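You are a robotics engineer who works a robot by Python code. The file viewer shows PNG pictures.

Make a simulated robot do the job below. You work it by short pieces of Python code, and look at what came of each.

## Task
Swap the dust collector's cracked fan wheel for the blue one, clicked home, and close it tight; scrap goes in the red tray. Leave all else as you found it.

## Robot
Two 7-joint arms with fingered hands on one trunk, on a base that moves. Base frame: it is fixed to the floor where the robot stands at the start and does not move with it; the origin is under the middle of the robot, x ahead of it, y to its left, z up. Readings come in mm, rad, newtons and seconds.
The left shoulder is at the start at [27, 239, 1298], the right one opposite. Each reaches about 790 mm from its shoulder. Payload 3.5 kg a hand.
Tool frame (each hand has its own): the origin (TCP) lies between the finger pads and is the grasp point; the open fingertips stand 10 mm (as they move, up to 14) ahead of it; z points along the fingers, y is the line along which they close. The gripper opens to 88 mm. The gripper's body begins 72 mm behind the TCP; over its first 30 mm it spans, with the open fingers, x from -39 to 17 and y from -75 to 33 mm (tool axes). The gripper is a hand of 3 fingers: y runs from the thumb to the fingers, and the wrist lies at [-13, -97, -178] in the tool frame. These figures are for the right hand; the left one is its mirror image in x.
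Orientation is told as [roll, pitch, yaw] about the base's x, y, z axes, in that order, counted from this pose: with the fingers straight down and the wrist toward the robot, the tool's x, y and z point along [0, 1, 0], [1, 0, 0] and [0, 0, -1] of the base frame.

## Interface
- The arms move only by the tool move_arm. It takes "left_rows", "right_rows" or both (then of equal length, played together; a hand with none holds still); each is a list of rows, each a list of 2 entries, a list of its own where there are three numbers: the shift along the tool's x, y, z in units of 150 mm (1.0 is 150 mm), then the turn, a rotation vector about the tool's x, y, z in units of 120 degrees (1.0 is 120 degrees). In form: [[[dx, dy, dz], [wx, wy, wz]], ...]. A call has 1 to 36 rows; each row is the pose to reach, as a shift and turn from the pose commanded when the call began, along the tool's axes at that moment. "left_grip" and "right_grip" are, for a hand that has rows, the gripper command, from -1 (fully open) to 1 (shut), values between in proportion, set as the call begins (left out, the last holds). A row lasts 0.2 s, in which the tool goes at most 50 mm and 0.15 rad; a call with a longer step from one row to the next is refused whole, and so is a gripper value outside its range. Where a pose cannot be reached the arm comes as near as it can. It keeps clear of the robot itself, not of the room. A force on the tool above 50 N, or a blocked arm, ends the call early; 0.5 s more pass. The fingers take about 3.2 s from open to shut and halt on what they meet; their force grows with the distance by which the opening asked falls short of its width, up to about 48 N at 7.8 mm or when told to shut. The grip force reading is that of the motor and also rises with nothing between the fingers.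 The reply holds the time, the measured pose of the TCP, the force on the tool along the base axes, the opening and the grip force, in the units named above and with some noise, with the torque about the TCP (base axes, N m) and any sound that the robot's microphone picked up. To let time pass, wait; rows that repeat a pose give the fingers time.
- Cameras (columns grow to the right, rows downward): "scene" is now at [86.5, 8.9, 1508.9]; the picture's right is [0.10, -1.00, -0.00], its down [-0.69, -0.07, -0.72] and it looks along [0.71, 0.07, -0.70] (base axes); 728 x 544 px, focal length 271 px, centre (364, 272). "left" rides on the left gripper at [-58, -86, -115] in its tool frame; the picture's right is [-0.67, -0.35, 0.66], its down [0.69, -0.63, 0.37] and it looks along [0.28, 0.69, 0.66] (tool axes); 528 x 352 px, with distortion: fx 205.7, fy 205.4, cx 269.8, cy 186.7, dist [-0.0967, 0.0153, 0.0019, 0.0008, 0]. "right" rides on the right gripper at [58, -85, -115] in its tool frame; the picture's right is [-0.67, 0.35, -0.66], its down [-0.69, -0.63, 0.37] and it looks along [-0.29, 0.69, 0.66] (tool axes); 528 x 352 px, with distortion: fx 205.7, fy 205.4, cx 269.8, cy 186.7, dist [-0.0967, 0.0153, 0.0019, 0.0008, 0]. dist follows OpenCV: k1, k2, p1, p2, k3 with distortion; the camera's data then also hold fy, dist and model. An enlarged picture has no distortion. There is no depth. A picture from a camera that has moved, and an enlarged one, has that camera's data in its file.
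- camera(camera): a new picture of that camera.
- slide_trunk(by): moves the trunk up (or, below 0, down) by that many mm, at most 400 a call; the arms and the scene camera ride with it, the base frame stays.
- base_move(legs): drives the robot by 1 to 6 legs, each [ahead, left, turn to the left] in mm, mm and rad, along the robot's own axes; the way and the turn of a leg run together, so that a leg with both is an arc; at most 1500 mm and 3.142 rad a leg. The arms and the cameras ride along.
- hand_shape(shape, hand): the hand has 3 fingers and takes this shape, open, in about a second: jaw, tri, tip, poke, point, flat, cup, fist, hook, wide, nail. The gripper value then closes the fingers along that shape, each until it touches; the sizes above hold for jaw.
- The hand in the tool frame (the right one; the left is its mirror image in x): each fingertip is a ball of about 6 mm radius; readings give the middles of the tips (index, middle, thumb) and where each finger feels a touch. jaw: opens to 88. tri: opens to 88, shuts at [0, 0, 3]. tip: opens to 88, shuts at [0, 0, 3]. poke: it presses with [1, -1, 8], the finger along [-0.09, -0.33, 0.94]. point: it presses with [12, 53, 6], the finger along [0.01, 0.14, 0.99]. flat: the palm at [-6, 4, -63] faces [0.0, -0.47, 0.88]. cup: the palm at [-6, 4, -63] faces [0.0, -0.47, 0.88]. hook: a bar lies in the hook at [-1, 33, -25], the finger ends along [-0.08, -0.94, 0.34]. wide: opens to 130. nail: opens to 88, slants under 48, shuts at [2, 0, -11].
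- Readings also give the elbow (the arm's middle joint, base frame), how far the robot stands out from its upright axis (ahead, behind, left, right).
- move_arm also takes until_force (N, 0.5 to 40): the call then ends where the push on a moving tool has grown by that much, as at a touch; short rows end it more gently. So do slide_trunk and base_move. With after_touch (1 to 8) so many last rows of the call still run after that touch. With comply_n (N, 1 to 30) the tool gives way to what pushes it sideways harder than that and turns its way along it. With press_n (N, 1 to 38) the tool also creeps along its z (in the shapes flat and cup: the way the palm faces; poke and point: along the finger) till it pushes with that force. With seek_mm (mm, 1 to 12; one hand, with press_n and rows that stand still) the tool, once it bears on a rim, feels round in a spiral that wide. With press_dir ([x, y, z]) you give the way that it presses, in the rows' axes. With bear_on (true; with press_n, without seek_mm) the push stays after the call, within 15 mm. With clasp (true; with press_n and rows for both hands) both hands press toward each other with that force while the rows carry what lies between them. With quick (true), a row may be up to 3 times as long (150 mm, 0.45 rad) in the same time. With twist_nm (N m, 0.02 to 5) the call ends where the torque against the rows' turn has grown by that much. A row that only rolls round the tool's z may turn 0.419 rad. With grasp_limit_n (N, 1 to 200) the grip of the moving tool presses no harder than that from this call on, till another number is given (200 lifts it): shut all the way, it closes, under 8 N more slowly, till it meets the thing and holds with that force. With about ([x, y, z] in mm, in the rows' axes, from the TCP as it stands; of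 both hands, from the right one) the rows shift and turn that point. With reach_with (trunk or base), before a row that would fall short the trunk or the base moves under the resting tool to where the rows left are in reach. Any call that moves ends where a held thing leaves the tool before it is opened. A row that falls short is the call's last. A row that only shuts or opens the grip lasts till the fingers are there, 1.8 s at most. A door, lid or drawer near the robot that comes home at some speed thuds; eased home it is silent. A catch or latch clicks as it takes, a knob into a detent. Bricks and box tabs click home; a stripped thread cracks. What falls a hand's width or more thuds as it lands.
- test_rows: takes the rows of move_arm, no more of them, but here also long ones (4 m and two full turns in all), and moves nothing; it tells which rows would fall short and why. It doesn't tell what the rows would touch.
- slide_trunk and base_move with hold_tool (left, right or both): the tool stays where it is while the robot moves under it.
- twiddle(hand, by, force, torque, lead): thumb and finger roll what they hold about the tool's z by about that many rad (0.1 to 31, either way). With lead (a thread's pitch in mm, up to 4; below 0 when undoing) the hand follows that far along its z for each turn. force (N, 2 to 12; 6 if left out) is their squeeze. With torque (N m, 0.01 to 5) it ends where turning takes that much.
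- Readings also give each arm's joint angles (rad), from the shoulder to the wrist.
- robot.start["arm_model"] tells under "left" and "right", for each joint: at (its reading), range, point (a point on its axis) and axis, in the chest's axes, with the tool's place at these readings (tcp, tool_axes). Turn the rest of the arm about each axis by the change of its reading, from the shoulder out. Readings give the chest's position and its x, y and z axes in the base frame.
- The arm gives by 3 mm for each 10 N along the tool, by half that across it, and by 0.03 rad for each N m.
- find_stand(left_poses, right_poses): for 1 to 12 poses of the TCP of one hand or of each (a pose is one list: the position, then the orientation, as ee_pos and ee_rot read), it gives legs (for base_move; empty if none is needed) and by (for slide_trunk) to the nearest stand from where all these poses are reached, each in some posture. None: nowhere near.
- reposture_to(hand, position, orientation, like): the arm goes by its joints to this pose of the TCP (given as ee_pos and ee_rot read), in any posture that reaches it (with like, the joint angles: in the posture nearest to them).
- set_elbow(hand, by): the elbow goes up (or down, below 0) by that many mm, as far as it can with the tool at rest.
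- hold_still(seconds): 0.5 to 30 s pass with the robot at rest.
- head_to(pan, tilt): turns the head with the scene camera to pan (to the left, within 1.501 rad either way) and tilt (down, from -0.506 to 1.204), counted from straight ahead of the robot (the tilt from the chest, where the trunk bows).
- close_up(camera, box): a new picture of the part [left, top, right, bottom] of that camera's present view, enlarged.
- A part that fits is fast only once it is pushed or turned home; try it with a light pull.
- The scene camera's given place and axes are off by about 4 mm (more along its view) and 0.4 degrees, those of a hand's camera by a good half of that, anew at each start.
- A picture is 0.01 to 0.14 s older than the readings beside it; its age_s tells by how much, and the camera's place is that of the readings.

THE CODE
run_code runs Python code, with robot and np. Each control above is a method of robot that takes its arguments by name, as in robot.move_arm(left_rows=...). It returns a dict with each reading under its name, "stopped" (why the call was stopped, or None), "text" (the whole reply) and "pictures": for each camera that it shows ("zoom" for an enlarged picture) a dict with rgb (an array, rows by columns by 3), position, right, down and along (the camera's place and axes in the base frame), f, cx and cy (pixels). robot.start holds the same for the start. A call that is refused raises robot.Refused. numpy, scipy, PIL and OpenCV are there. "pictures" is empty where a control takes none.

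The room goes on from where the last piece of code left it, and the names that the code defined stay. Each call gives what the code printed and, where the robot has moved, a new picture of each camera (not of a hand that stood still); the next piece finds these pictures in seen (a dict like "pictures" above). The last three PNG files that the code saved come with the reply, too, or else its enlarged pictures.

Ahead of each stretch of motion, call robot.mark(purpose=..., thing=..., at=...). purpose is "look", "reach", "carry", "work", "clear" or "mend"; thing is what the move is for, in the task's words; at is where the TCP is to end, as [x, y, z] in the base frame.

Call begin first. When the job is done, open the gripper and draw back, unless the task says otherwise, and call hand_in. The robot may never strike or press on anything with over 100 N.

Request:
begin()

```text
The code runs in /workdir/runs/start0.
time: 0.0
left_ee_pos: [416.2, 166.1, 1026.1]
left_ee_rot: [0.0, 0.003, 0.0]
left_contact_force: [1.2, -0.4, -0.3]
left_wrist_torque: [0.02, -0.01, 0.0]
left_finger_gap: 87.7
left_gripper_force: 0.1
left_shape: jaw
left_fingertips: [[-4.3, 49.1, 2.0], [7.8, 50.5, 2.8], [-0.8, -49.5, 1.6]]
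left_joint angles: [0.569, 0.775, -0.679, 2.224, 1.108, -2.0, 1.712]
left_elbow: [192.2, 423.0, 1121.0]
right_ee_pos: [383.8, -191.6, 1037.1]
right_ee_rot: [0.001, 0.001, 0.001]
right_contact_force: [0.0, 0.0, 0.2]
right_wrist_torque: [0.01, 0.01, -0.02]
right_finger_gap: 87.5
right_gripper_force: 0.0
right_shape: jaw
right_fingertips: [[5.2, 49.4, 2.6], [-8.9, 49.9, 2.9], [0.4, -49.8, 1.4]]
right_joint angles: [0.18, -0.164, -0.009, 2.351, 0.682, -2.339, 0.791]
right_elbow: [90.8, -185.6, 1006.4]
trunk travel left (down, up): [-369.0, 85.0]
robot x, y, heading: [-1.4, -0.1, 0.002]
stands out: [481.0, 230.0, 496.0, 303.0]
chest position: [-23.1, 0.5, 1295.0]
chest axes: [[0.9998, 0.0, -0.0223], [0.0, 1.0, -0.0006], [0.0223, 0.0006, 0.9998]]
head pan, tilt: [0.096, 0.747]
at 0 s; pictures: scene, right, left
```

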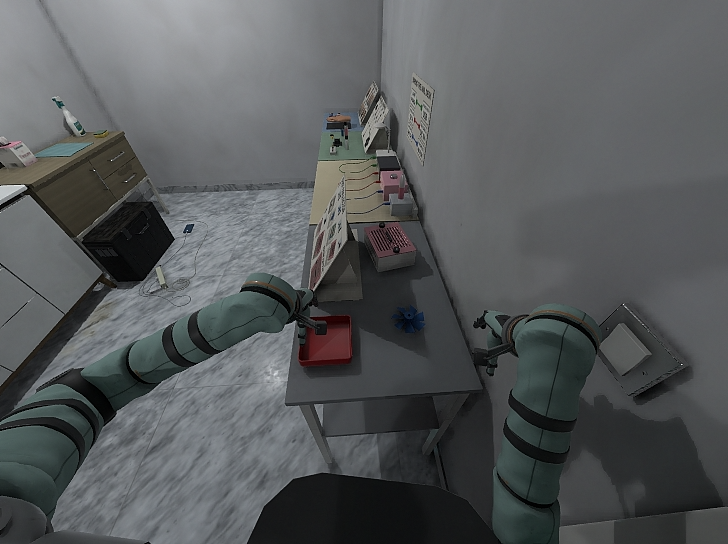

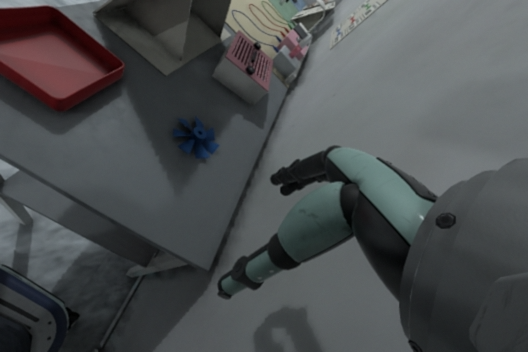

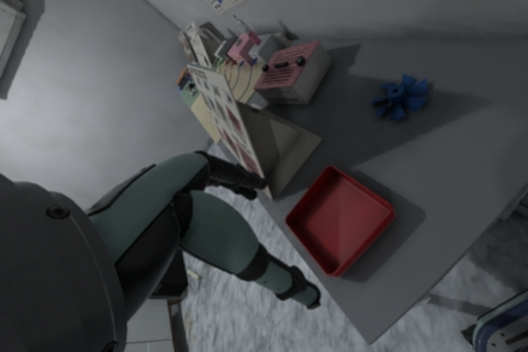

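```python
import numpy as np
from PIL import Image
print(robot.start.keys())
for k,v in robot.start['pictures'].items():
    print(k,{a:(b if a!='rgb' else b.shape) for a,b in v.items()})
print(robot.start['arm_model'])
r=robot.close_up(camera='scene',box=[350,205,440,280])
z1=r['pictures']['zoom']
print({a:(b if a!='rgb' else b.shape) for a,b in z1.items()})
r=robot.close_up(camera='scene',box=[370,290,450,350])
z2=r['pictures']['zoom']
r=robot.close_up(camera='scene',box=[270,160,490,410])
z3=r['pictures']['zoom']
```

```text
dict_keys(['stopped', 'text', 'time', 'left_ee_pos', 'left_ee_rot', 'left_contact_force', 'left_wrist_torque', 'left_finger_gap', 'left_gripper_force', 'left_shape', 'left_fingertips', 'left_joint angles', 'left_elbow', 'right_ee_pos', 'right_ee_rot', 'right_contact_force', 'right_wrist_torque', 'right_finger_gap', 'right_gripper_force', 'right_shape', 'right_fingertips', 'right_joint angles', 'right_elbow', 'trunk travel left (down, up)', 'robot x, y, heading', 'stands out', 'chest position', 'chest axes', 'head pan, tilt', 'pictures', 'arm_model'])
scene {'position': array([  86.5,    8.9, 1508.9]), 'right': array([ 0.0958, -0.9954, -0.0016]), 'down': array([-0.6926, -0.0656, -0.7183]), 'along': array([ 0.7149,  0.0699, -0.6957]), 'f': 270.8, 'cx': 364.0, 'cy': 272.0, 'age_s': 0.05, 'rgb': (544, 728, 3)}
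right {'position': array([ 299.5, -130.7, 1151.8]), 'right': array([ 0.3502, -0.6695,  0.6551]), 'down': array([-0.6293, -0.6862, -0.3648]), 'along': array([ 0.6938, -0.2845, -0.6616]), 'f': 205.7, 'cx': 269.8, 'cy': 186.7, 'fy': 205.4, 'dist': array([-0.0967,  0.0153,  0.0019,  0.0008,  0.    ]), 'model': 'radial', 'age_s': 0.025, 'rgb': (352, 528, 3)}
left {'position': array([ 332.5,  107.9, 1138.3]), 'right': array([-0.3479, -0.6716, -0.6541]), 'down': array([-0.6311,  0.6837, -0.3663]), 'along': array([ 0.6933,  0.2853, -0.6618]), 'f': 205.7, 'cx': 269.8, 'cy': 186.7, 'fy': 205.4, 'dist': array([-0.0967,  0.0153,  0.0019,  0.0008,  0.    ]), 'model': 'radial', 'age_s': 0.056, 'rgb': (352, 528, 3)}
{'left': {'at': [0.56985, 0.7751, -0.67963, 2.22425, 1.10898, -2.0005, 1.71217], 'range': [[-1.15192, 2.96706], [-0.40143, 2.56563], [-2.56563, 2.56563], [0.03491, 2.51327], [-2.86234, 2.86234], [-2.86234, 2.86234], [-3.00197, 3.00197]], 'point': [[38.1, 172.3, 1.3], [48.8, 238.7, 4.3], [92.2, 298.2, -48.0], [216.9, 420.1, -169.9], [274.3, 345.7, -150.5], [342.5, 177.4, -81.3], [376.6, 177.4, -124.4]], 'axis': [[0.0004, -0.9552, -0.2961], [0.8413, -0.1597, 0.5165], [-0.4805, -0.6586, 0.579], [-0.3361, -0.4715, -0.8153], [-0.3511, 0.866, -0.3561], [-0.9828, 0.1221, -0.1388], [-0.6199, -0.0004, 0.7847]], 'slides': [False, False, False, False, False, False, False], 'tcp': [443.4, 164.8, -256.8], 'tool_axes': [[0.0, 1.0, 0.0005], [0.9997, 0.0, 0.0228], [0.0228, 0.0005, -0.9997]]}, 'right': {'at': [0.17959, -0.16389, -0.0089, 2.35061, 0.68277, -2.33892, 0.79029], 'range': [[-1.15192, 2.96706], [-0.40143, 2.56563], [-2.56563, 2.56563], [0.03491, 2.51327], [-2.86234, 2.86234], [-2.86234, 2.86234], [-3.00197, 3.00197]], 'point': [[38.1, -173.8, 1.1], [41.6, -241.1, 1.3], [56.2, -225.9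, -86.5], [118.6, -188.7, -286.5], [195.4, -190.8, -229.1], [309.2, -205.3, -72.2], [343.3, -205.3, -115.3]], 'axis': [[-0.0004, -0.9555, 0.295], [-0.9837, -0.0527, -0.1722], [0.1612, 0.168, -0.9725], [0.0889, -0.9839, -0.1552], [0.5855, -0.0744, 0.8073], [0.7928, -0.6093, -0.0116], [0.6197, 0.0004, -0.7848]], 'slides': [False, False, False, False, False, False, False], 'tcp': [410.1, -192.5, -247.8], 'tool_axes': [[0.0001, 1.0, 0.0006], [0.9997, -0.0001, 0.0226], [0.0226, 0.0005, -0.9997]]}}
{'position': array([  86.5,    8.9, 1508.9]), 'right': array([ 0.0958, -0.9954, -0.0016]), 'down': array([-0.6926, -0.0656, -0.7183]), 'along': array([ 0.7149,  0.0699, -0.6957]), 'f': 1964.0, 'cx': 139.1, 'cy': 486.0, 'age_s': 0.05, 'rgb': (544, 728, 3)}
at 0 s; pictures: 002_zoom.png, 003_zoom.png, 004_zoom.png
```

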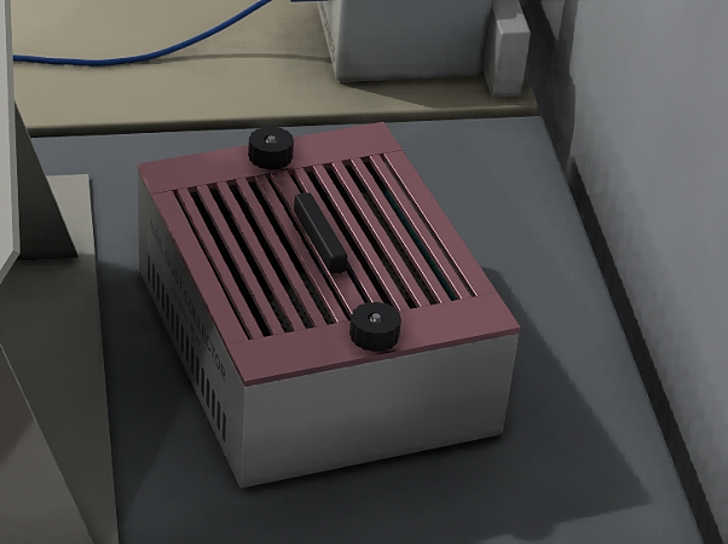

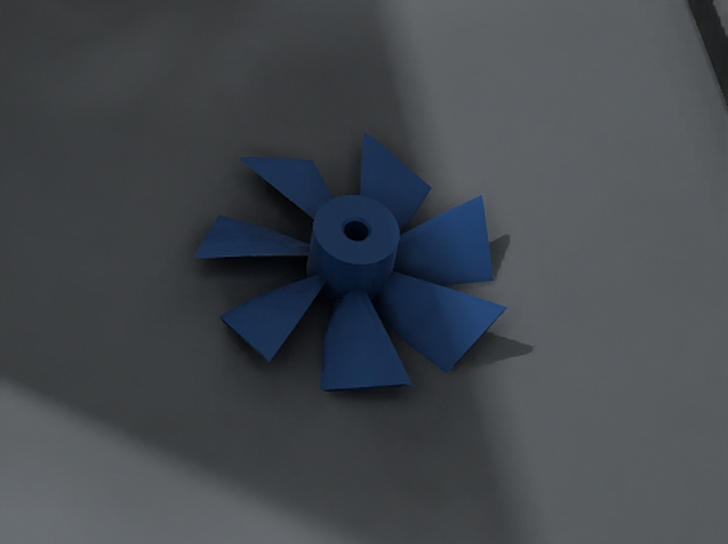

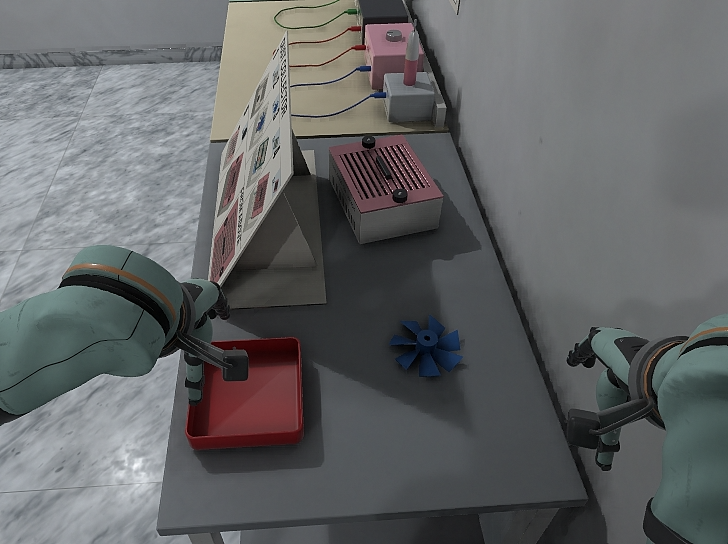

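```python
r=robot.close_up(camera='scene',box=[295,175,365,295])
z4=r['pictures']['zoom']
print({a:(b if a!='rgb' else b.shape) for a,b in z4.items()})
r=robot.close_up(camera='scene',box=[395,65,450,175])
z5=r['pictures']['zoom']
r=robot.close_up(camera='left',box=[170,50,290,200])
z6=r['pictures']['zoom']
```

```text
{'position': array([  86.5,    8.9, 1508.9]), 'right': array([ 0.0958, -0.9954, -0.0016]), 'down': array([-0.6926, -0.0656, -0.7183]), 'along': array([ 0.7149,  0.0699, -0.6957]), 'f': 1227.5, 'cx': 518.1, 'cy': 439.7, 'age_s': 0.05, 'rgb': (544, 728, 3)}
at 0 s; pictures: 005_zoom.png, 006_zoom.png, 007_zoom.png
```

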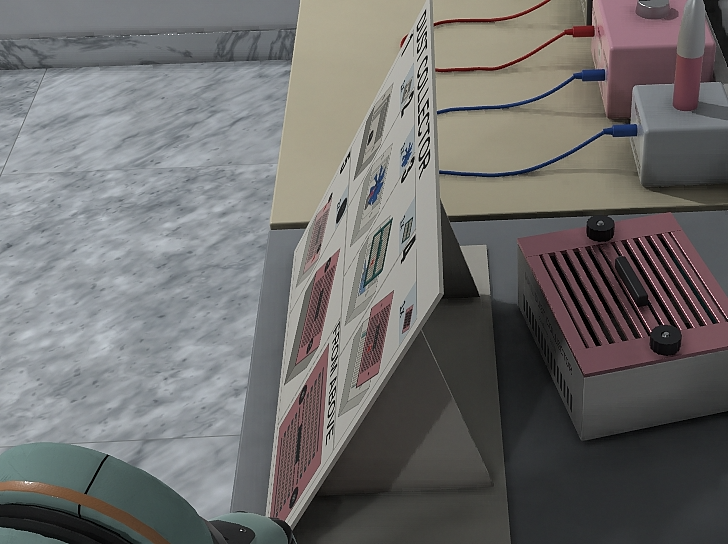

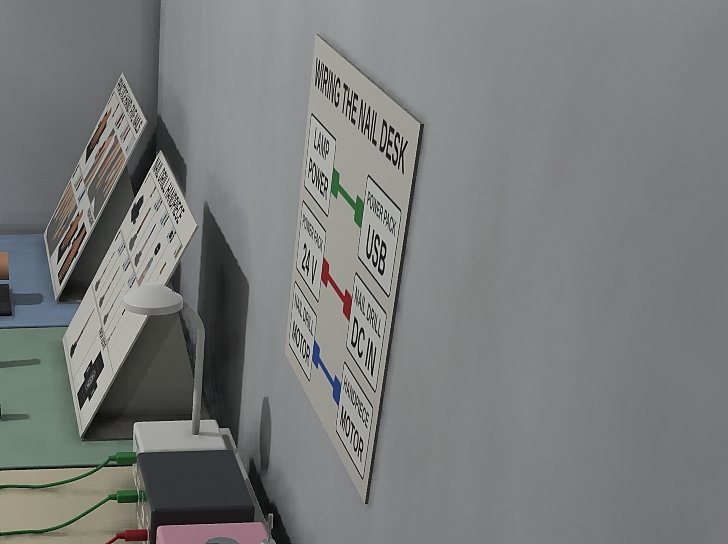

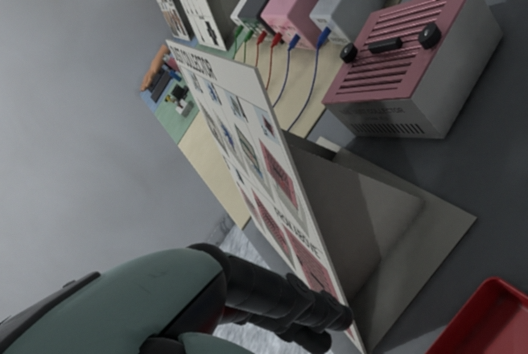

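```python
import cv2
from scipy.spatial.transform import Rotation as Rot
def ray(p,u,v):
    fy=p.get('fy',p['f'])
    if 'dist' in p and p.get('dist') is not None:
        K=np.array([[p['f'],0,p['cx']],[0,fy,p['cy']],[0,0,1.]])
        x,y=cv2.undistortPoints(np.array([[[u,v]]],float),K,np.array(p['dist'],float)).ravel()
    else:
        x,y=(u-p['cx'])/p['f'],(v-p['cy'])/fy
    d=p['along']+x*p['right']+y*p['down']
    return np.array(p['position'],float),d/np.linalg.norm(d)
def onz(p,u,v,z):
    o,d=ray(p,u,v); return o+d*(z-o[2])/d[2]
def proj(p,P):
    P=np.atleast_2d(np.array(P,float))-p['position']
    c=np.stack([P@p['right'],P@p['down'],P@p['along']],1)
    fy=p.get('fy',p['f'])
    K=np.array([[p['f'],0,p['cx']],[0,fy,p['cy']],[0,0,1.]])
    d=np.array(p['dist'],float) if p.get('dist') is not None else np.zeros(5)
    return cv2.projectPoints(c,np.zeros(3),np.zeros(3),K,d)[0].reshape(-1,2)
def tri(*obs):
    A=np.zeros((3,3));b=np.zeros(3);rs=[]
    for p,u,v in obs:
        o,d=ray(p,u,v);M=np.eye(3)-np.outer(d,d);A+=M;b+=M@o;rs.append((o,M))
    X=np.linalg.solve(A,b)
    return X,[float(np.linalg.norm(M@(X-o))) for o,M in rs]
np.set_printoptions(precision=1,suppress=True)
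S0=robot.start['pictures']['scene']
za=robot.close_up(camera='scene',box=[280,170,380,245])['pictures']['zoom']
zb=robot.close_up(camera='scene',box=[280,225,380,300])['pictures']['zoom']
def toS(p,u,v):
    o,d=ray(p,u,v); return proj(S0,o+d*1000)[0]
cs=np.float32([toS(z4,429,-8),toS(z4,443,294),toS(z4,266,560),toS(z4,294,250)])
print(cs)
W,H=1400,1000
out=np.zeros((H,W,3),np.uint8)
for z in (za,zb):
    src=np.float32([proj(z,ray(S0,*c)[0]+1000*ray(S0,*c)[1])[0] for c in cs])
    Hm=cv2.getPerspectiveTransform(src,np.float32([[20,20],[W-20,20],[W-20,H-20],[20,H-20]]))
    w=cv2.warpPerspective(z['rgb'],Hm,(W,H),flags=cv2.INTER_CUBIC)
    m=cv2.warpPerspective(np.ones(z['rgb'].shape[:2],np.uint8),Hm,(W,H),flags=cv2.INTER_NEAREST)
    m=cv2.erode(m,np.ones((9,9),np.uint8))
    out[m>0]=w[m>0]
Image.fromarray(out).save('card.png')
```

```text
[[344.3 173.2]
 [347.4 239.9]
 [308.4 298.5]
 [314.6 230.1]]
at 0 s; pictures: card.png
```

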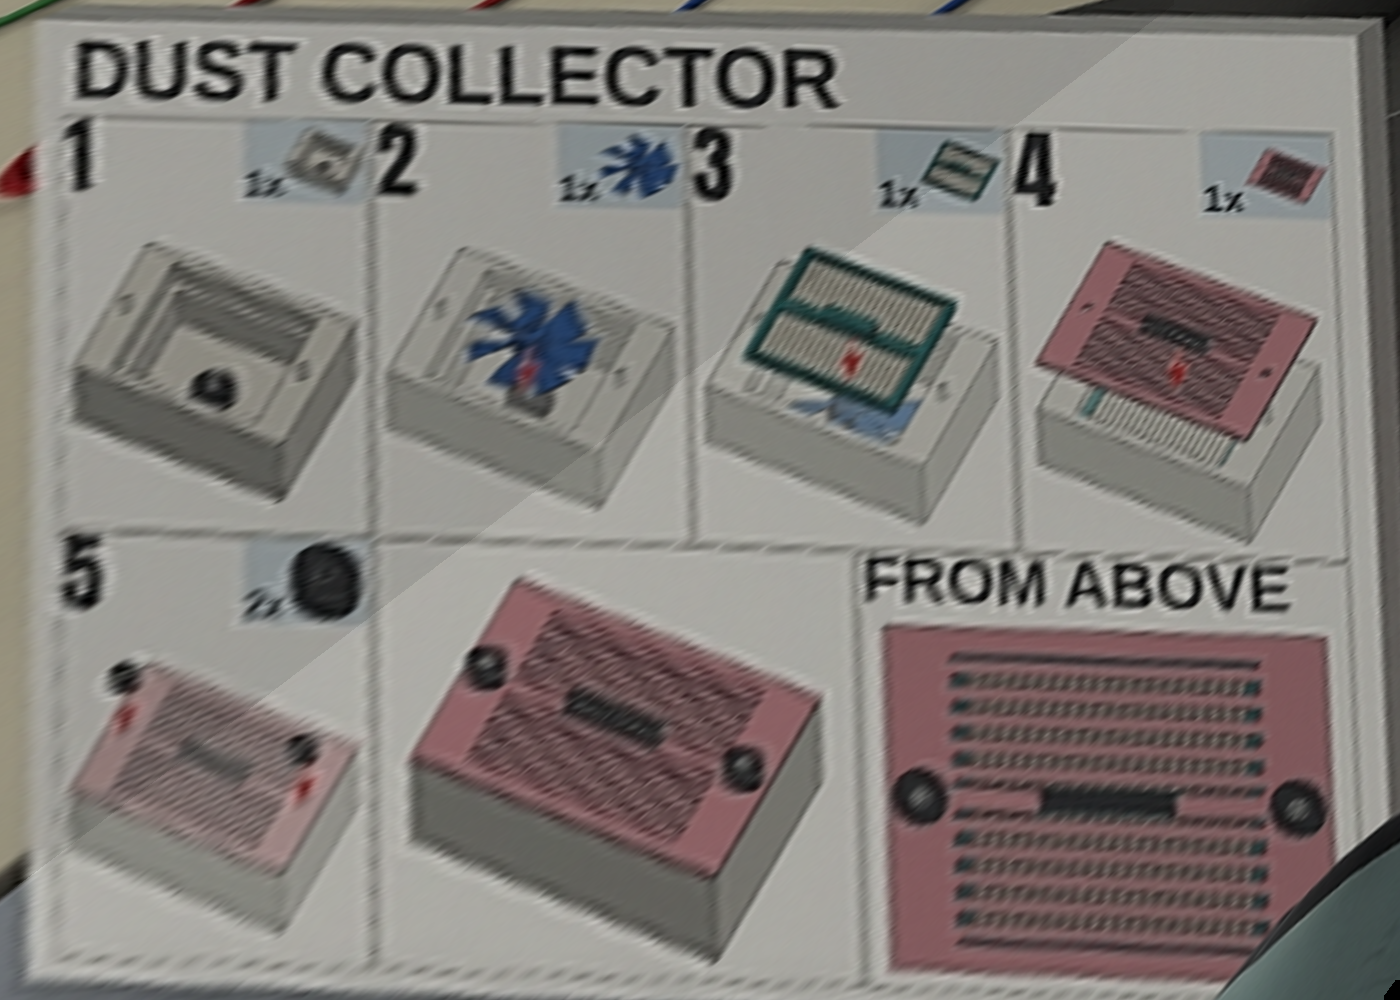

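```python
zr1=robot.close_up(camera='right',box=[190,25,310,105])['pictures']['zoom']
zl1=robot.close_up(camera='left',box=[235,32,355,112])['pictures']['zoom']
zr2=robot.close_up(camera='right',box=[152,108,242,168])['pictures']['zoom']
zl2=robot.close_up(camera='left',box=[357,68,447,128])['pictures']['zoom']
def up(a,k=2): return cv2.resize(a,None,fx=k,fy=k,interpolation=cv2.INTER_CUBIC)
def gam(a,g=0.65): return (255*(a/255.)**g).astype(np.uint8)
Image.fromarray(gam(up(zr1['rgb']))).save('a.png')
Image.fromarray(gam(up(zl1['rgb']))).save('b.png')
Image.fromarray(gam(np.hstack([zr2['rgb'],zl2['rgb']]))).save('c.png')
```

```text
at 0 s; pictures: a.png, b.png, c.png
```

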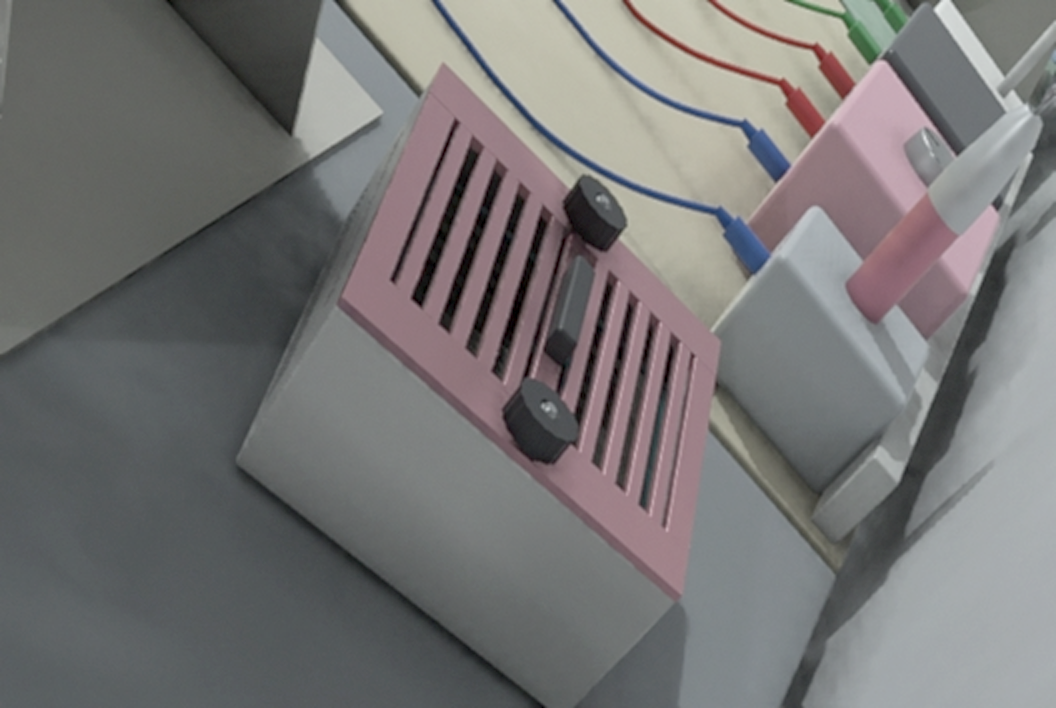

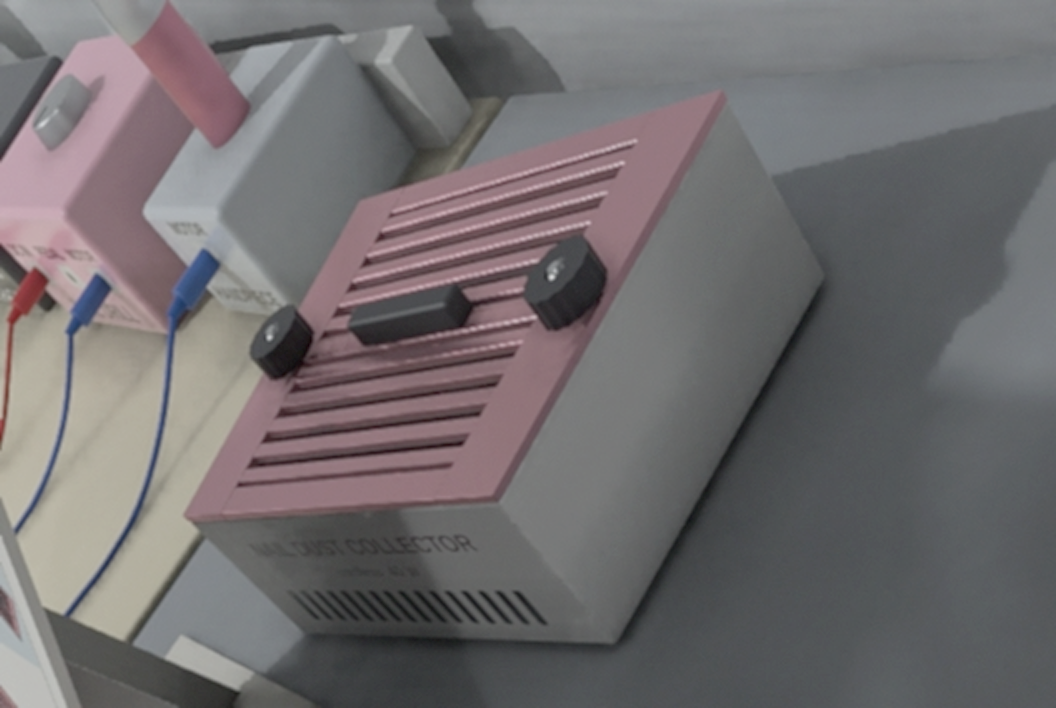

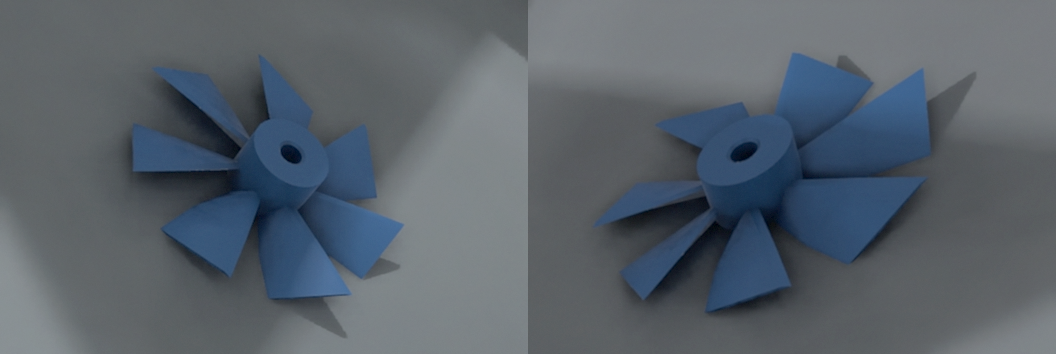

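```python
pts={
'nutN':[(z1,375,318),(zr1,548/2,407/2),(zl1,556/2,269/2)],
'nutF':[(z1,270,139),(zr1,603/2,201/2),(zl1,272/2,333/2)],
'cNL':[(z1,244,380),(zr1,340/2,300/2),(zl1,496/2,496/2)],
'cNR':[(z1,520,326),(zr1,682/2,594/2),(zl1,723/2,91/2)],
'cFL':[(z1,139,163),(zr1,444/2,63/2),(zl1,186/2,515/2)],
'cFR':[(z1,385,122),(zr1,721/2,340/2),(zl1,359/2,202/2)],
'bNL':[(z1,241,488),(zr1,237/2,461/2),(zl1,615/2,643/2)],
'bNR':[(z1,502,434),(zl1,824/2,277/2)],
'hub':[(z2,356,229),(zr2,291,153),(zl2,743-528,152)],
}
P={}
for k,o in pts.items():
    P[k],e=tri(*o); print(k,P[k],np.array(e), tri(*o[-2:])[0])
```

```text
nutN [878.3 -29.  868.3] [6.5 3.8 3.9] [877.  -25.6 868.5]
nutF [1037.3   32.7  867. ] [6.7 3.3 4.5] [1040.1   36.3  865.7]
cNL [837.7  35.1 855. ] [6.2 3.3 4.3] [836.9  38.2 854.5]
cNR [ 897.2 -105.3  853.4] [6.8 4.5 3.4] [ 892.6 -101.2  855.2]
cFL [1020.8  106.8  856.3] [6.9 3.3 5.3] [1024.8  111.   854. ]
cFR [1080.9  -32.5  854.4] [8.1 4.  4.9] [1083.6  -28.4  853.3]
bNL [834.5  35.  783.1] [7.2 3.5 5.3] [836.9  38.9 780.9]
bNR [ 927.4 -115.4  753. ] [2.1 2.1] [ 927.4 -115.4  753. ]
hub [624.2 -76.9 804.2] [6.7 4.1 3.9] [622.6 -73.1 805.1]
at 0 s; pictures: none, as the robot has not moved
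```

```python
ZT=780
for n,(u,v) in {'tNL':(158,531),'tNR':(586,499),'tFR':(451,134),'tFL':(210,142),'cardbaseNR':(326,303),'cardbaseFR':(314,151),'cardbaseNL':(222,308)}.items():
    print(n,onz(z3,u,v,ZT))
for n,(u,v) in {'trayNL':(186,441),'trayNR':(303,434),'trayFR':(299,338)}.items():
    print(n,onz(z3,u,v,ZT+30))
print('card top near',tri((z4,441,294),(z6,256,68)))
print('card top far',tri((z4,429,-8),(z6,166,40)))
print('card bottom far',onz(z4,294,250,ZT))
for n,(u,v) in {'wallfloor1':(445,490),'wallfloor2':(434,440),'legNL':(330,463),'legNR':(428,452),'farwall':(230,190),'box':(175,238),'box2':(140,280),'cab':(103,280),'cab2':(0,385)}.items():
    print(n,onz(S0,u,v,0))
for yaw in (0,0.37,0.37+np.pi/2,0.37-np.pi/2):
    for h in ('left','right'):
        r=robot.find_stand(**{h+'_poses':[[878,-27,862,0,0,yaw],[1040,35,862,0,0,yaw],[958,5,930,0,0,yaw],[958,5,810,0,0,yaw]]})
        print(h,round(yaw,2),r['text'])
```

```text
tNL [330.1 237.  780. ]
tNR [ 416.8 -274.9  780. ]
tFR [1206.1 -151.4  780. ]
tFL [1126.2  369.4  780. ]
cardbaseNR [698.4  74.1 780. ]
cardbaseFR [1114.1  141.4  780. ]
cardbaseNL [672.3 238.6 780. ]
trayNL [429.8 225.4 810. ]
trayNR [453.4  79.  810. ]
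trayFR [603.1 104.1 810. ]
card top near (array([ 697.1,  120.7, 1038.8]), [3.688787264496406, 3.688787264496355])
card top far (array([1127.7,  194. , 1039.6]), [5.0915601623042, 5.09156016230419])
card bottom far [1089.9  335.4  780. ]
wallfloor1 [ 306.7 -323.4    0. ]
wallfloor2 [ 496.2 -292.6    0. ]
legNL [355.6 195.4   0. ]
legNR [ 442.9 -259.8    0. ]
farwall [2859.1 1849.4    0. ]
box [1921.4 1938.4    0. ]
box2 [1383.7 1888.4    0. ]
cab [1356.5 2175.8    0. ]
cab2 [ 537.9 2106.     0. ]
left 0 legs: [[150.0, 0.0, 0.0], [0.0, 0.0, -1.047]]
by: -300.0
right 0 legs: [[450.0, 525.0, 0.0]]
by: -300.0
left 0.37 legs: [[150.0, 0.0, 0.0], [0.0, 0.0, -1.047]]
by: -300.0
right 0.37 legs: [[525.0, 525.0, 0.0]]
by: -200.0
left 1.94 legs: [[750.0, 525.0, 0.0], [0.0, 0.0, -1.571]]
by: -300.0
right 1.94 legs: [[750.0, 525.0, 0.0]]
by: -100.0
left -1.2 legs: [[525.0, 525.0, 0.0], [0.0, 0.0, -1.047]]
by: -300.0
right -1.2 legs: [[450.0, 525.0, 0.0]]
by: -300.0
at 0 s; pictures: scene
```

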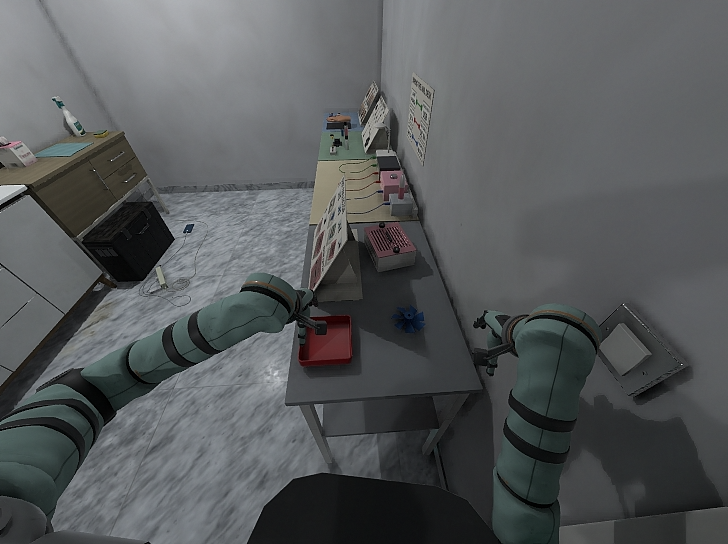

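```python
R0=np.array([[0,1,0],[1,0,0],[0,0,-1.]]).T
def Rof(rpy): return Rot.from_euler('xyz',rpy).as_matrix()@R0
def rpyof(R): return Rot.from_matrix(R@R0.T).as_euler('xyz')
st=robot.start
def row(p0,Ra,p1,Rb):
    return [list(map(float,Ra.T@(np.array(p1)-p0)/150)),list(map(float,Rot.from_matrix(Ra.T@Rb).as_rotvec()/np.radians(120)))]
for h in ('left','right'):
    p0=np.array(st[h+'_ee_pos']);Ra=Rof(st[h+'_ee_rot'])
    for x in (620,700,780,860,940,1040):
        r=robot.test_rows(**{h+'_rows':[row(p0,Ra,[x,100 if h=='left' else -100,862],Rof([0,0,0]))]})
        print(h,x,r['text'])
robot.close_up(camera='scene',box=[260,370,500,500])
robot.close_up(camera='right',box=[0,170,270,350])
robot.close_up(camera='left',box=[340,220,528,350])
```

```text
left 620 every row is in reach
left fingertips at the last pose, as now bent (base frame): [[670.0, 94.0, 862.0], [671.0, 108.0, 861.0], [571.0, 99.0, 863.0]]
left 700 left hand would fall short: row 1 (row 1: the arm is stretched; short by 49.0 mm and 0.0 rad; the last pose is in reach with the trunk moved by -200.0 mm; with reach_with the robot looks for a place from which the rows are in reach)
left fingertips at the last pose, as now bent (base frame): [[750.0, 94.0, 863.0], [751.0, 108.0, 862.0], [651.0, 99.0, 863.0]]
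left 780 left hand would fall short: row 1 (row 1: the arm is stretched; short by 121.0 mm and 0.0 rad; the last pose is in reach with the trunk moved by -350.0 mm; with reach_with the robot looks for a place from which the rows are in reach)
left fingertips at the last pose, as now bent (base frame): [[830.0, 94.0, 863.0], [831.0, 108.0, 862.0], [731.0, 99.0, 864.0]]
left 860 left hand would fall short: row 1 (row 1: the arm is stretched; short by 194.0 mm and 0.0 rad; no clear posture reaches the last pose from here; it does with the base 100.0 mm ahead and 0.0 to the left and the trunk moved by -300.0; with reach_with the robot looks for a place from which the rows are in reach)
left fingertips at the last pose, as now bent (base frame): [[910.0, 94.0, 863.0], [911.0, 108.0, 862.0], [811.0, 99.0, 864.0]]
left 940 left hand would fall short: row 1 (row 1: the arm is stretched; short by 270.0 mm and 0.0 rad; no clear posture reaches the last pose from here; it does with the base 200.0 mm ahead and 0.0 to the left and the trunk moved by -300.0; with reach_with the robot looks for a place from which the rows are in reach)
left fingertips at the last pose, as now bent (base frame): [[990.0, 94.0, 863.0], [991.0, 108.0, 862.0], [891.0, 99.0, 864.0]]
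left 1040 left hand would fall short: row 1 (row 1: the arm is stretched; short by 363.0 mm and 0.0 rad; no clear posture reaches the last pose from here; it does with the base 300.0 mm ahead and 0.0 to the left and the trunk moved by -300.0; with reach_with the robot looks for a place from which the rows are in reach)
left fingertips at the last pose, as now bent (base frame): [[1090.0, 94.0, 864.0], [1091.0, 108.0, 863.0], [991.0, 99.0, 864.0]]
right 620 every row is in reach
right fingertips at the last pose, as now bent (base frame): [[669.0, -96.0, 861.0], [670.0, -110.0, 860.0], [570.0, -101.0, 862.0]]
right 700 right hand would fall short: row 1 (row 1: the arm is stretched; short by 49.0 mm and 0.0 rad; the last pose is in reach with the trunk moved by -200.0 mm; with reach_with the robot looks for a place from which the rows are in reach)
right fingertips at the last pose, as now bent (base frame): [[749.0, -96.0, 861.0], [750.0, -110.0, 860.0], [650.0, -101.0, 862.0]]
right 780 right hand would fall short: row 1 (row 1: the arm is stretched; short by 121.0 mm and 0.0 rad; the last pose is in reach with the trunk moved by -350.0 mm; with reach_with the robot looks for a place from which the rows are in reach)
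right fingertips at the last pose, as now bent (base frame): [[829.0, -96.0, 861.0], [830.0, -110.0, 860.0], [730.0, -101.0, 862.0]]
right 860 right hand would fall short: row 1 (row 1: the arm is stretched; short by 194.0 mm and 0.0 rad; no clear posture reaches the last pose from here; it does with the base 100.0 mm ahead and 0.0 to the left and the trunk moved by -300.0; with reach_with the robot looks for a place from which the rows are in reach)
right fingertips at the last pose, as now bent (base frame): [[909.0, -96.0, 861.0], [910.0, -110.0, 860.0], [810.0, -101.0, 862.0]]
right 940 right hand would fall short: row 1 (row 1: the arm is stretched; short by 270.0 mm and 0.0 rad; no clear posture reaches the last pose from here; it does with the base 200.0 mm ahead and 0.0 to the left and the trunk moved by -300.0; with reach_with the robot looks for a place from which the rows are in reach)
right fingertips at the last pose, as now bent (base frame): [[989.0, -96.0, 861.0], [990.0, -110.0, 860.0], [890.0, -101.0, 862.0]]
right 1040 right hand would fall short: row 1 (row 1: the arm is stretched; short by 363.0 mm and 0.0 rad; no clear posture reaches the last pose from here; it does with the base 300.0 mm ahead and 0.0 to the left and the trunk moved by -300.0; with reach_with the robot looks for a place from which the rows are in reach)
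right fingertips at the last pose, as now bent (base frame): [[1089.0, -96.0, 861.0], [1090.0, -110.0, 860.0], [990.0, -101.0, 862.0]]
at 0 s; pictures: scene, 035_zoom.png, 036_zoom.png, 037_zoom.png
```

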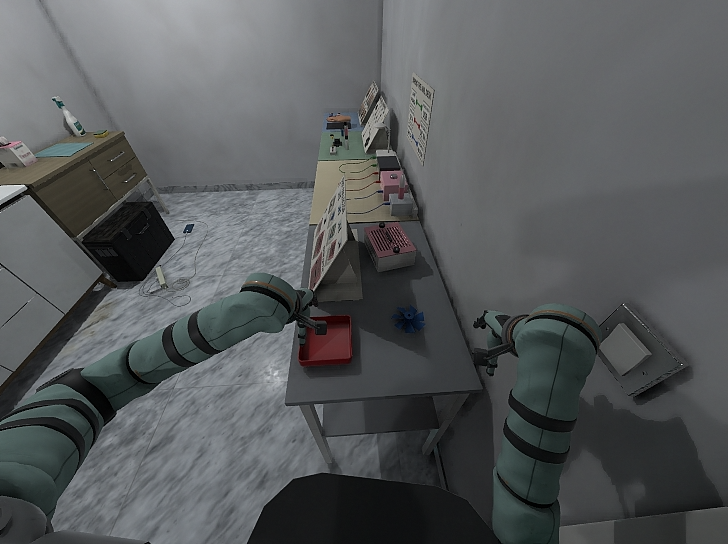

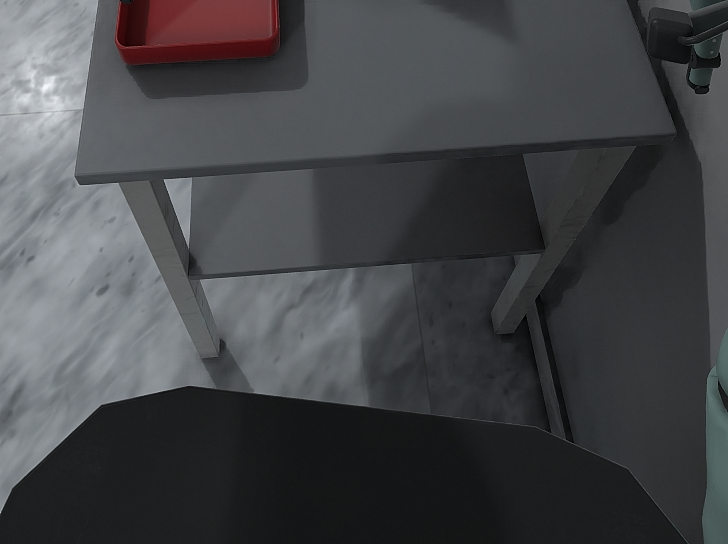

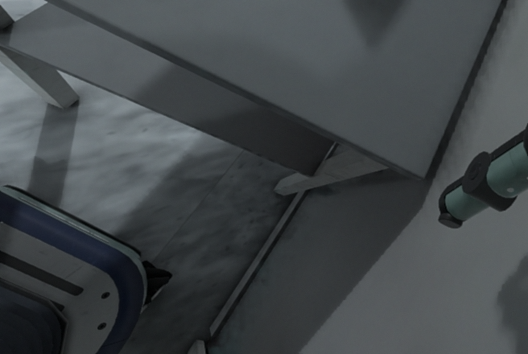

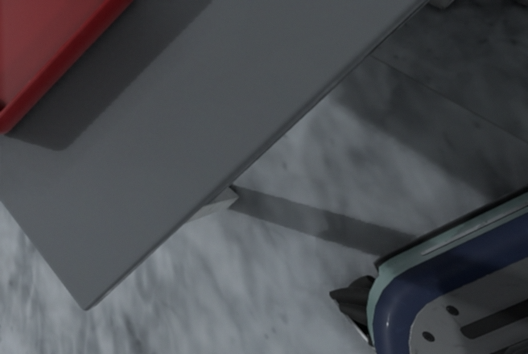

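```python
AM=robot.start['arm_model']
def fk(h,q):
    m=AM[h];R=np.eye(3);t=np.zeros(3);pts=[];axs=[]
    for i in range(7):
        a=np.array(m['axis'][i]);a/=np.linalg.norm(a);p=np.array(m['point'][i])
        pts.append(R@p+t);axs.append(R@a)
        Ri=Rot.from_rotvec(a*(q[i]-m['at'][i])).as_matrix()
        t=t+R@(p-Ri@p);R=R@Ri
    return R@np.array(m['tcp'])+t,R@np.array(m['tool_axes']).T,np.array(pts),np.array(axs)
C=np.array(st['chest axes']).T;c=np.array(st['chest position'])
ims=[]
for h,box in (('left',[60,250,340,430]),('right',[420,290,660,470])):
    z=robot.close_up(camera='scene',box=box)['pictures']['zoom']
    im=gam(z['rgb']).copy()
    p,R,pts_,ax=fk(h,st[h+'_joint angles'])
    print(h,C@p+c,st[h+'_ee_pos'])
    for i,X in enumerate(list(pts_)+[p]):
        X=C@X+c;uv=proj(z,X)[0];d=(X-z['position'])@z['along']
        if d>50 and i>=3:
            cv2.circle(im,tuple(map(int,uv)),3,(255,0,0),-1)
            if i in(3,5):
                o=X-z['position'];o/=np.linalg.norm(o);e1=np.cross(o,[0,0,1]);e1/=np.linalg.norm(e1);e2=np.cross(o,e1)
                cir=proj(z,[X+50*(np.cos(a)*e1+np.sin(a)*e2) for a in np.linspace(0,6.3,40)])
                cv2.polylines(im,[cir.astype(np.int32)],True,(255,255,0),1)
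    ims.append(im)
Image.fromarray(np.hstack(ims)).save('a.png')
print(np.degrees(np.arccos(np.dot(AM['right']['axis'][4],AM['right']['axis'][5]))),np.degrees(np.arccos(np.dot(AM['right']['axis'][6],AM['right']['axis'][5]))))
```

```text
left [ 414.6  165.3 1028.2] [416.2, 166.1, 1026.1]
right [ 381.5 -192.2 1038.5] [383.8, -191.6, 1037.1]
59.98996707114777 59.98953831351889
at 0 s; pictures: a.png
```

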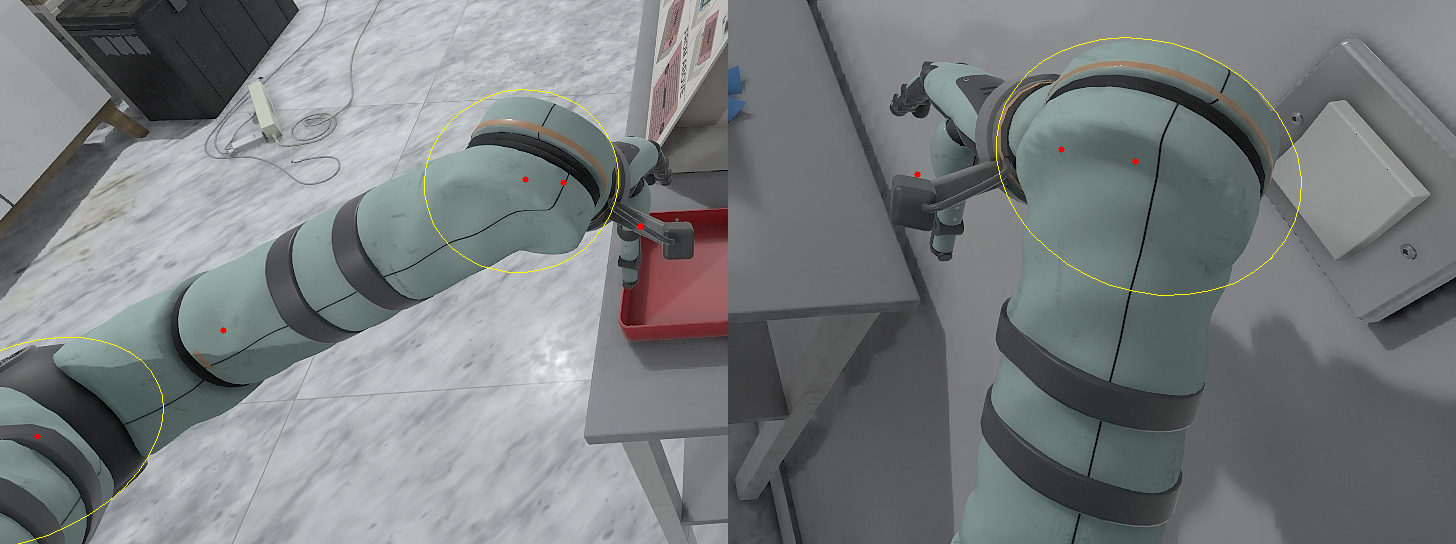

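```python
from scipy.optimize import least_squares, minimize
TH=0.166
U=np.array([np.cos(TH),np.sin(TH),0]);V=np.array([np.sin(TH),-np.cos(TH),0]);O=np.array([330,245,0.])
def T(u,v,z=0): return O+u*U+v*V+np.array([0,0,z])
def uv(Pw):
    d=np.array(Pw)-O; return np.stack([d@U,d@V,d[...,2]],-1)
for k in P: print(k,uv(P[k]))
print(uv([697,124,1039]),uv([1128,198,1040]),uv([1090,343,780]),uv([698,82,780]),uv([306,-315,0]),uv([1206,-143,0]))
RS=robot.start['pictures']['right'];LS=robot.start['pictures']['left']
print('wheels',onz(RS,79,316,60),onz(LS,461,331,60))
def segd(p,a,b):
    a=np.array(a,float);b=np.array(b,float);t=np.clip((p-a)@(b-a)/((b-a)@(b-a)),0,1);return np.linalg.norm(p-a-t[:,None]*(b-a),axis=1)
def dcard(X):
    t=uv(X);p=t[:,1:]
    d=np.minimum(segd(p,(30,780),(180,1040)),segd(p,(140,965),(215,780)))
    du=np.maximum(0,np.maximum(340-t[:,0],t[:,0]-782))
    return np.hypot(d,du)
def spheres(h,q,c,C):
    p,R,pt,ax=fk(h,q)
    p=C@p+c;R=C@R;pt=pt@C.T+c
    s=1 if h=='right' else -1
    X=[];r=[]
    for t in np.linspace(0,1,8): X.append(pt[1]+t*(pt[3]-pt[1]));r.append(52)
    for t in np.linspace(0.1,0.9,9): X.append(pt[3]+t*(pt[5]-pt[3]));r.append(40)
    X.append(pt[5]);r.append(52)
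    for v_,r_ in (([-13,-63,-135],42),([-13,-35,-100],42),([0,0,-70],35),([58,-85,-115],22),([0,50,-20],20),([0,-50,-5],12)):
        X.append(p+R@(np.array(v_)*[s,1,1]));r.append(r_)
    return np.array(X),np.array(r),p,R,pt
def clear(h,q,c,C):
    X,r,p,R,pt=spheres(h,q,c,C)
    return (dcard(X)-r).min(),(535-uv(X)[:,1]-r).min()
def ik(h,pos,Rt,c,C,q0,wc=0.05,want=70,wq=0.3):
    rg=np.array(AM[h]['range']);lo=rg[:,0]+0.08;hi=rg[:,1]-0.08
    q0=np.clip(q0,lo+1e-3,hi-1e-3)
    def f(q):
        X,r,p,R,pt=spheres(h,q,c,C)
        return np.r_[p-pos,200*Rot.from_matrix(R@Rt.T).as_rotvec(),wc*max(0,want-(dcard(X)-r).min()),wc*max(0,want-(535-uv(X)[:,1]-r).min()),wq*(q-q0)]
    s=least_squares(f,q0,bounds=(lo,hi),max_nfev=60)
    return s.x,np.linalg.norm(s.fun[:6])
def chest(u,v,hd,dz):
    Rz=Rot.from_euler('z',TH+hd).as_matrix()
    return T(u,v,0)+Rz@np.array([-22,0,1295+dz]),Rz@np.array(st['chest axes']).T
import time
t0=time.time()
YC=0.365
for (u,v,hd,dz) in [(300,-230,0,-100),(200,-230,0,-100),(400,-230,0,-100)]:
    c_,C_=chest(u,v,hd,dz)
    for yaw in (YC-np.pi/2,YC,YC+np.pi/2):
        q=np.array([0.57,0.9,-0.68,2.0,1.1,-2.0,1.7])
        for n,pos in (('nutN',[878,-27,862]),('nutF',[1040,35,862]),('handle',[958,5,862]),('hub',[958,5,820]),('blue',[623,-73,797]),('tray',T(190,100,830))):
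            q,e=ik('right',np.array(pos,float),Rof([0,0,yaw]),c_,C_,q)
            print((u,v,hd,dz),round(yaw,2),n,round(e,1),np.array(clear('right',q,c_,C_)),q)
print(time.time()-t0)
```

```text
nutN [495.5 360.9 868.3]
nutF [662.5 326.3 867. ]
cNL [466.1 291.  855. ]
cNR [501.5 439.3 853.4]
cFL [658.4 250.4 856.3]
cFR [694.8 397.7 854.4]
bNL [462.9 290.5 783.1]
bNR [529.7 454.1 753. ]
hub [237.  366.1 804.2]
[ 342.  180. 1039.] [ 779.3  178.2 1040. ] [765.7  28.9 780. ] [336.  221.6 780. ] [-116.2  548.3    0. ] [799.8 527.4   0. ]
wheels [ 218.8 -176.7   60. ] [219.4 187.4  60. ]
(300, -230, 0, -100) -1.21 nutN 0.1 [ 34.6 107.1] [ 0.2  2.  -1.2  2.1  0.8 -1.   2.8]
(300, -230, 0, -100) -1.21 nutF 0.2 [  0.3 141.4] [ 0.6  1.6 -1.1  1.8  1.2 -1.5  2.5]
(300, -230, 0, -100) -1.21 handle 0.2 [ 16.3 125.4] [ 0.4  1.8 -1.2  2.   1.1 -1.3  2.6]
(300, -230, 0, -100) -1.21 hub 0.1 [ 28.1 125.4] [ 0.4  1.7 -1.2  1.9  1.  -1.3  2.7]
(300, -230, 0, -100) -1.21 blue 66.3 [86.2 95.7] [ 0.8  2.1 -2.5  2.1  0.1 -0.7  2.9]
(300, -230, 0, -100) -1.21 tray 152.8 [ 22.2 191. ] [ 0.6  2.  -2.5  2.4  0.1 -0.7  2.9]
(300, -230, 0, -100) 0.36 nutN 0.0 [130.4  92.6] [ 0.2  2.  -1.4  1.8  0.8  0.6  0.5]
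(300, -230, 0, -100) 0.36 nutF 0.0 [ 99.9 126.9] [ 1.2  1.7 -2.1  1.6  0.1  0.3  1.5]
(300, -230, 0, -100) 0.36 handle 0.0 [113.9 110.9] [ 1.1  1.9 -2.1  1.7  0.4  0.3  1. ]
(300, -230, 0, -100) 0.36 hub 0.0 [109.7 110.9] [ 0.9  1.8 -2.   1.6  0.8  0.4  0.6]
(300, -230, 0, -100) 0.36 blue 0.0 [110.1  89.4] [ 0.   1.7 -2.2  1.5  0.9  1.5 -0.4]
(300, -230, 0, -100) 0.36 tray 0.0 [ 82.4 175.3] [-0.3  1.5 -2.1  2.2  1.   1.7 -1.4]
(300, -230, 0, -100) 1.94 nutN 0.1 [69. 32.] [-0.3  1.3  0.1  1.2  2.7 -2.1 -1.6]
(300, -230, 0, -100) 1.94 nutF 0.1 [55.7 66.2] [ 0.7  1.2 -0.8  0.7  2.8 -2.1 -1.6]
(300, -230, 0, -100) 1.94 handle 0.1 [75.  50.2] [ 0.2  1.4 -0.6  1.1  2.8 -1.9 -1.6]
(300, -230, 0, -100) 1.94 hub 0.1 [62.1 50.3] [ 0.3  1.4 -0.8  1.   2.8 -1.8 -1.8]
(300, -230, 0, -100) 1.94 blue 0.1 [134.4  28.8] [-1.1  1.4 -0.   1.3  2.8 -1.5 -2.5]
(300, -230, 0, -100) 1.94 tray 12.2 [ 57.3 178. ] [-1.1  1.8 -0.7  2.4  2.6 -0.1 -2.9]
(200, -230, 0, -100) -1.21 nutN 0.1 [ 34.5 107.1] [-0.3  1.3 -0.   1.9  1.1 -1.7  2.2]
(200, -230, 0, -100) -1.21 nutF 0.2 [  0.2 141.4] [ 0.4  1.  -0.4  1.4  1.  -1.9  2.1]
(200, -230, 0, -100) -1.21 handle 0.2 [ 16.3 125.4] [ 0.1  1.2 -0.2  1.7  1.1 -1.8  2.2]
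(200, -230, 0, -100) -1.21 hub 0.1 [ 28.1 125.4] [ 0.1  1.1 -0.3  1.6  1.  -1.7  2.2]
(200, -230, 0, -100) -1.21 blue 20.4 [ 79.2 104.4] [-1.1  1.6 -0.3  2.   0.3 -1.1  2.9]
(200, -230, 0, -100) -1.21 tray 46.8 [129.7 316.5] [-1.1  0.8 -0.7  2.4 -0.3 -1.9  2.9]
(200, -230, 0, -100) 0.36 nutN 0.0 [130.4  92.5] [ 0.2  1.9 -1.1  1.6  0.1  0.4  1.3]
(200, -230, 0, -100) 0.36 nutF 0.0 [ 99.9 126.9] [ 0.8  1.5 -1.4  1.2 -0.9  0.5  2.2]
(200, -230, 0, -100) 0.36 handle 0.0 [113.9 110.8] [ 0.5  1.7 -1.3  1.5 -0.6  0.4  2. ]
(200, -230, 0, -100) 0.36 hub 0.0 [109.7 110.9] [ 0.5  1.6 -1.2  1.4 -0.6  0.3  1.9]
(200, -230, 0, -100) 0.36 blue 0.0 [132.2  89.4] [-0.2  1.8 -1.5  1.6  0.9  1.1 -0.1]
(200, -230, 0, -100) 0.36 tray 1.4 [ 83.  170.1] [ 0.3  1.6 -2.5  2.4  1.3  1.5 -1.4]
(200, -230, 0, -100) 1.94 nutN 0.1 [68.5 32. ] [ 0.3  1.3 -0.4  0.9  2.7 -2.2 -1.5]
(200, -230, 0, -100) 1.94 nutF 35.0 [38.2 97. ] [ 1.   0.9 -0.8  0.2  2.5 -2.1 -1.7]
(200, -230, 0, -100) 1.94 handle 1.3 [40.4 51.4] [ 0.9  1.  -0.9  0.2  2.8 -2.3 -1.7]
(200, -230, 0, -100) 1.94 hub 10.4 [21.1 60.2] [ 0.8  1.  -0.9  0.2  2.7 -2.1 -1.8]
(200, -230, 0, -100) 1.94 blue 64.8 [ 59.4 -49.9] [ 0.1  1.1  0.   0.1  2.5 -2.6 -2.1]
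(200, -230, 0, -100) 1.94 tray 237.1 [59.2 86.6] [-0.   0.7 -0.1  0.1  2.8 -2.8 -1.9]
(400, -230, 0, -100) -1.21 nutN 0.1 [ 34.6 107.1] [ 0.9  2.1 -2.2  2.2  0.4 -0.9  2.9]
(400, -230, 0, -100) -1.21 nutF 0.2 [  0.3 141.4] [ 1.2  1.8 -2.   2.1  1.  -1.2  2.8]
(400, -230, 0, -100) -1.21 handle 0.2 [ 16.3 125.4] [ 1.1  2.  -2.1  2.2  0.7 -1.1  2.8]
(400, -230, 0, -100) -1.21 hub 0.1 [ 28.1 125.4] [ 0.3  1.9 -1.4  2.1  0.7 -1.1  2.9]
(400, -230, 0, -100) -1.21 blue 84.7 [69.  92.7] [-1.1  1.6 -0.6  1.8  0.1 -0.9  2.9]
(400, -230, 0, -100) -1.21 tray 110.7 [ 47.7 248. ] [-1.1  1.1 -1.   2.4 -0.1 -1.8  2.9]
(400, -230, 0, -100) 0.36 nutN 0.0 [130.4  92.6] [ 0.2  2.1 -1.7  1.8  0.8  0.9  0.1]
(400, -230, 0, -100) 0.36 nutF 0.0 [ 99.9 126.9] [ 0.4  2.  -1.4  1.8  0.6  0.3  0.8]
(400, -230, 0, -100) 0.36 handle 0.0 [113.9 110.9] [ 0.3  2.  -1.6  1.9  0.8  0.6  0.4]
(400, -230, 0, -100) 0.36 hub 0.0 [109.7 110.9] [ 0.3  1.9 -1.7  1.8  1.   0.6  0.2]
(400, -230, 0, -100) 0.36 blue 0.0 [92.7 89.4] [-0.6  1.5 -1.7  1.2  0.7  1.7 -0.4]
(400, -230, 0, -100) 0.36 tray 0.0 [ 82.4 200.6] [-0.9  1.4 -1.7  1.9  0.8  1.6 -1.3]
(400, -230, 0, -100) 1.94 nutN 30.8 [96.3 67.1] [ 1.5  2.1 -2.5  1.6  2.8 -1.3 -2.3]
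(400, -230, 0, -100) 1.94 nutF 0.0 [74.3 66.2] [ 0.1  1.5 -0.6  1.2  2.8 -1.8 -1.7]
(400, -230, 0, -100) 1.94 handle 0.1 [89.1 50.2] [-0.4  1.6 -0.2  1.4  2.8 -1.7 -1.8]
(400, -230, 0, -100) 1.94 hub 0.1 [73.3 50.2] [-0.3  1.4 -0.2  1.3  2.7 -1.7 -1.8]
(400, -230, 0, -100) 1.94 blue 12.0 [100.2  15.9] [-1.1  1.3 -0.1  1.1  2.8 -1.6 -2.7]
(400, -230, 0, -100) 1.94 tray 0.0 [ 62.2 181.3] [-1.1  1.7 -1.1  2.2  0.6  0.3 -1.4]
4.361352205276489
at 0 s; pictures: none, as the robot has not moved
```

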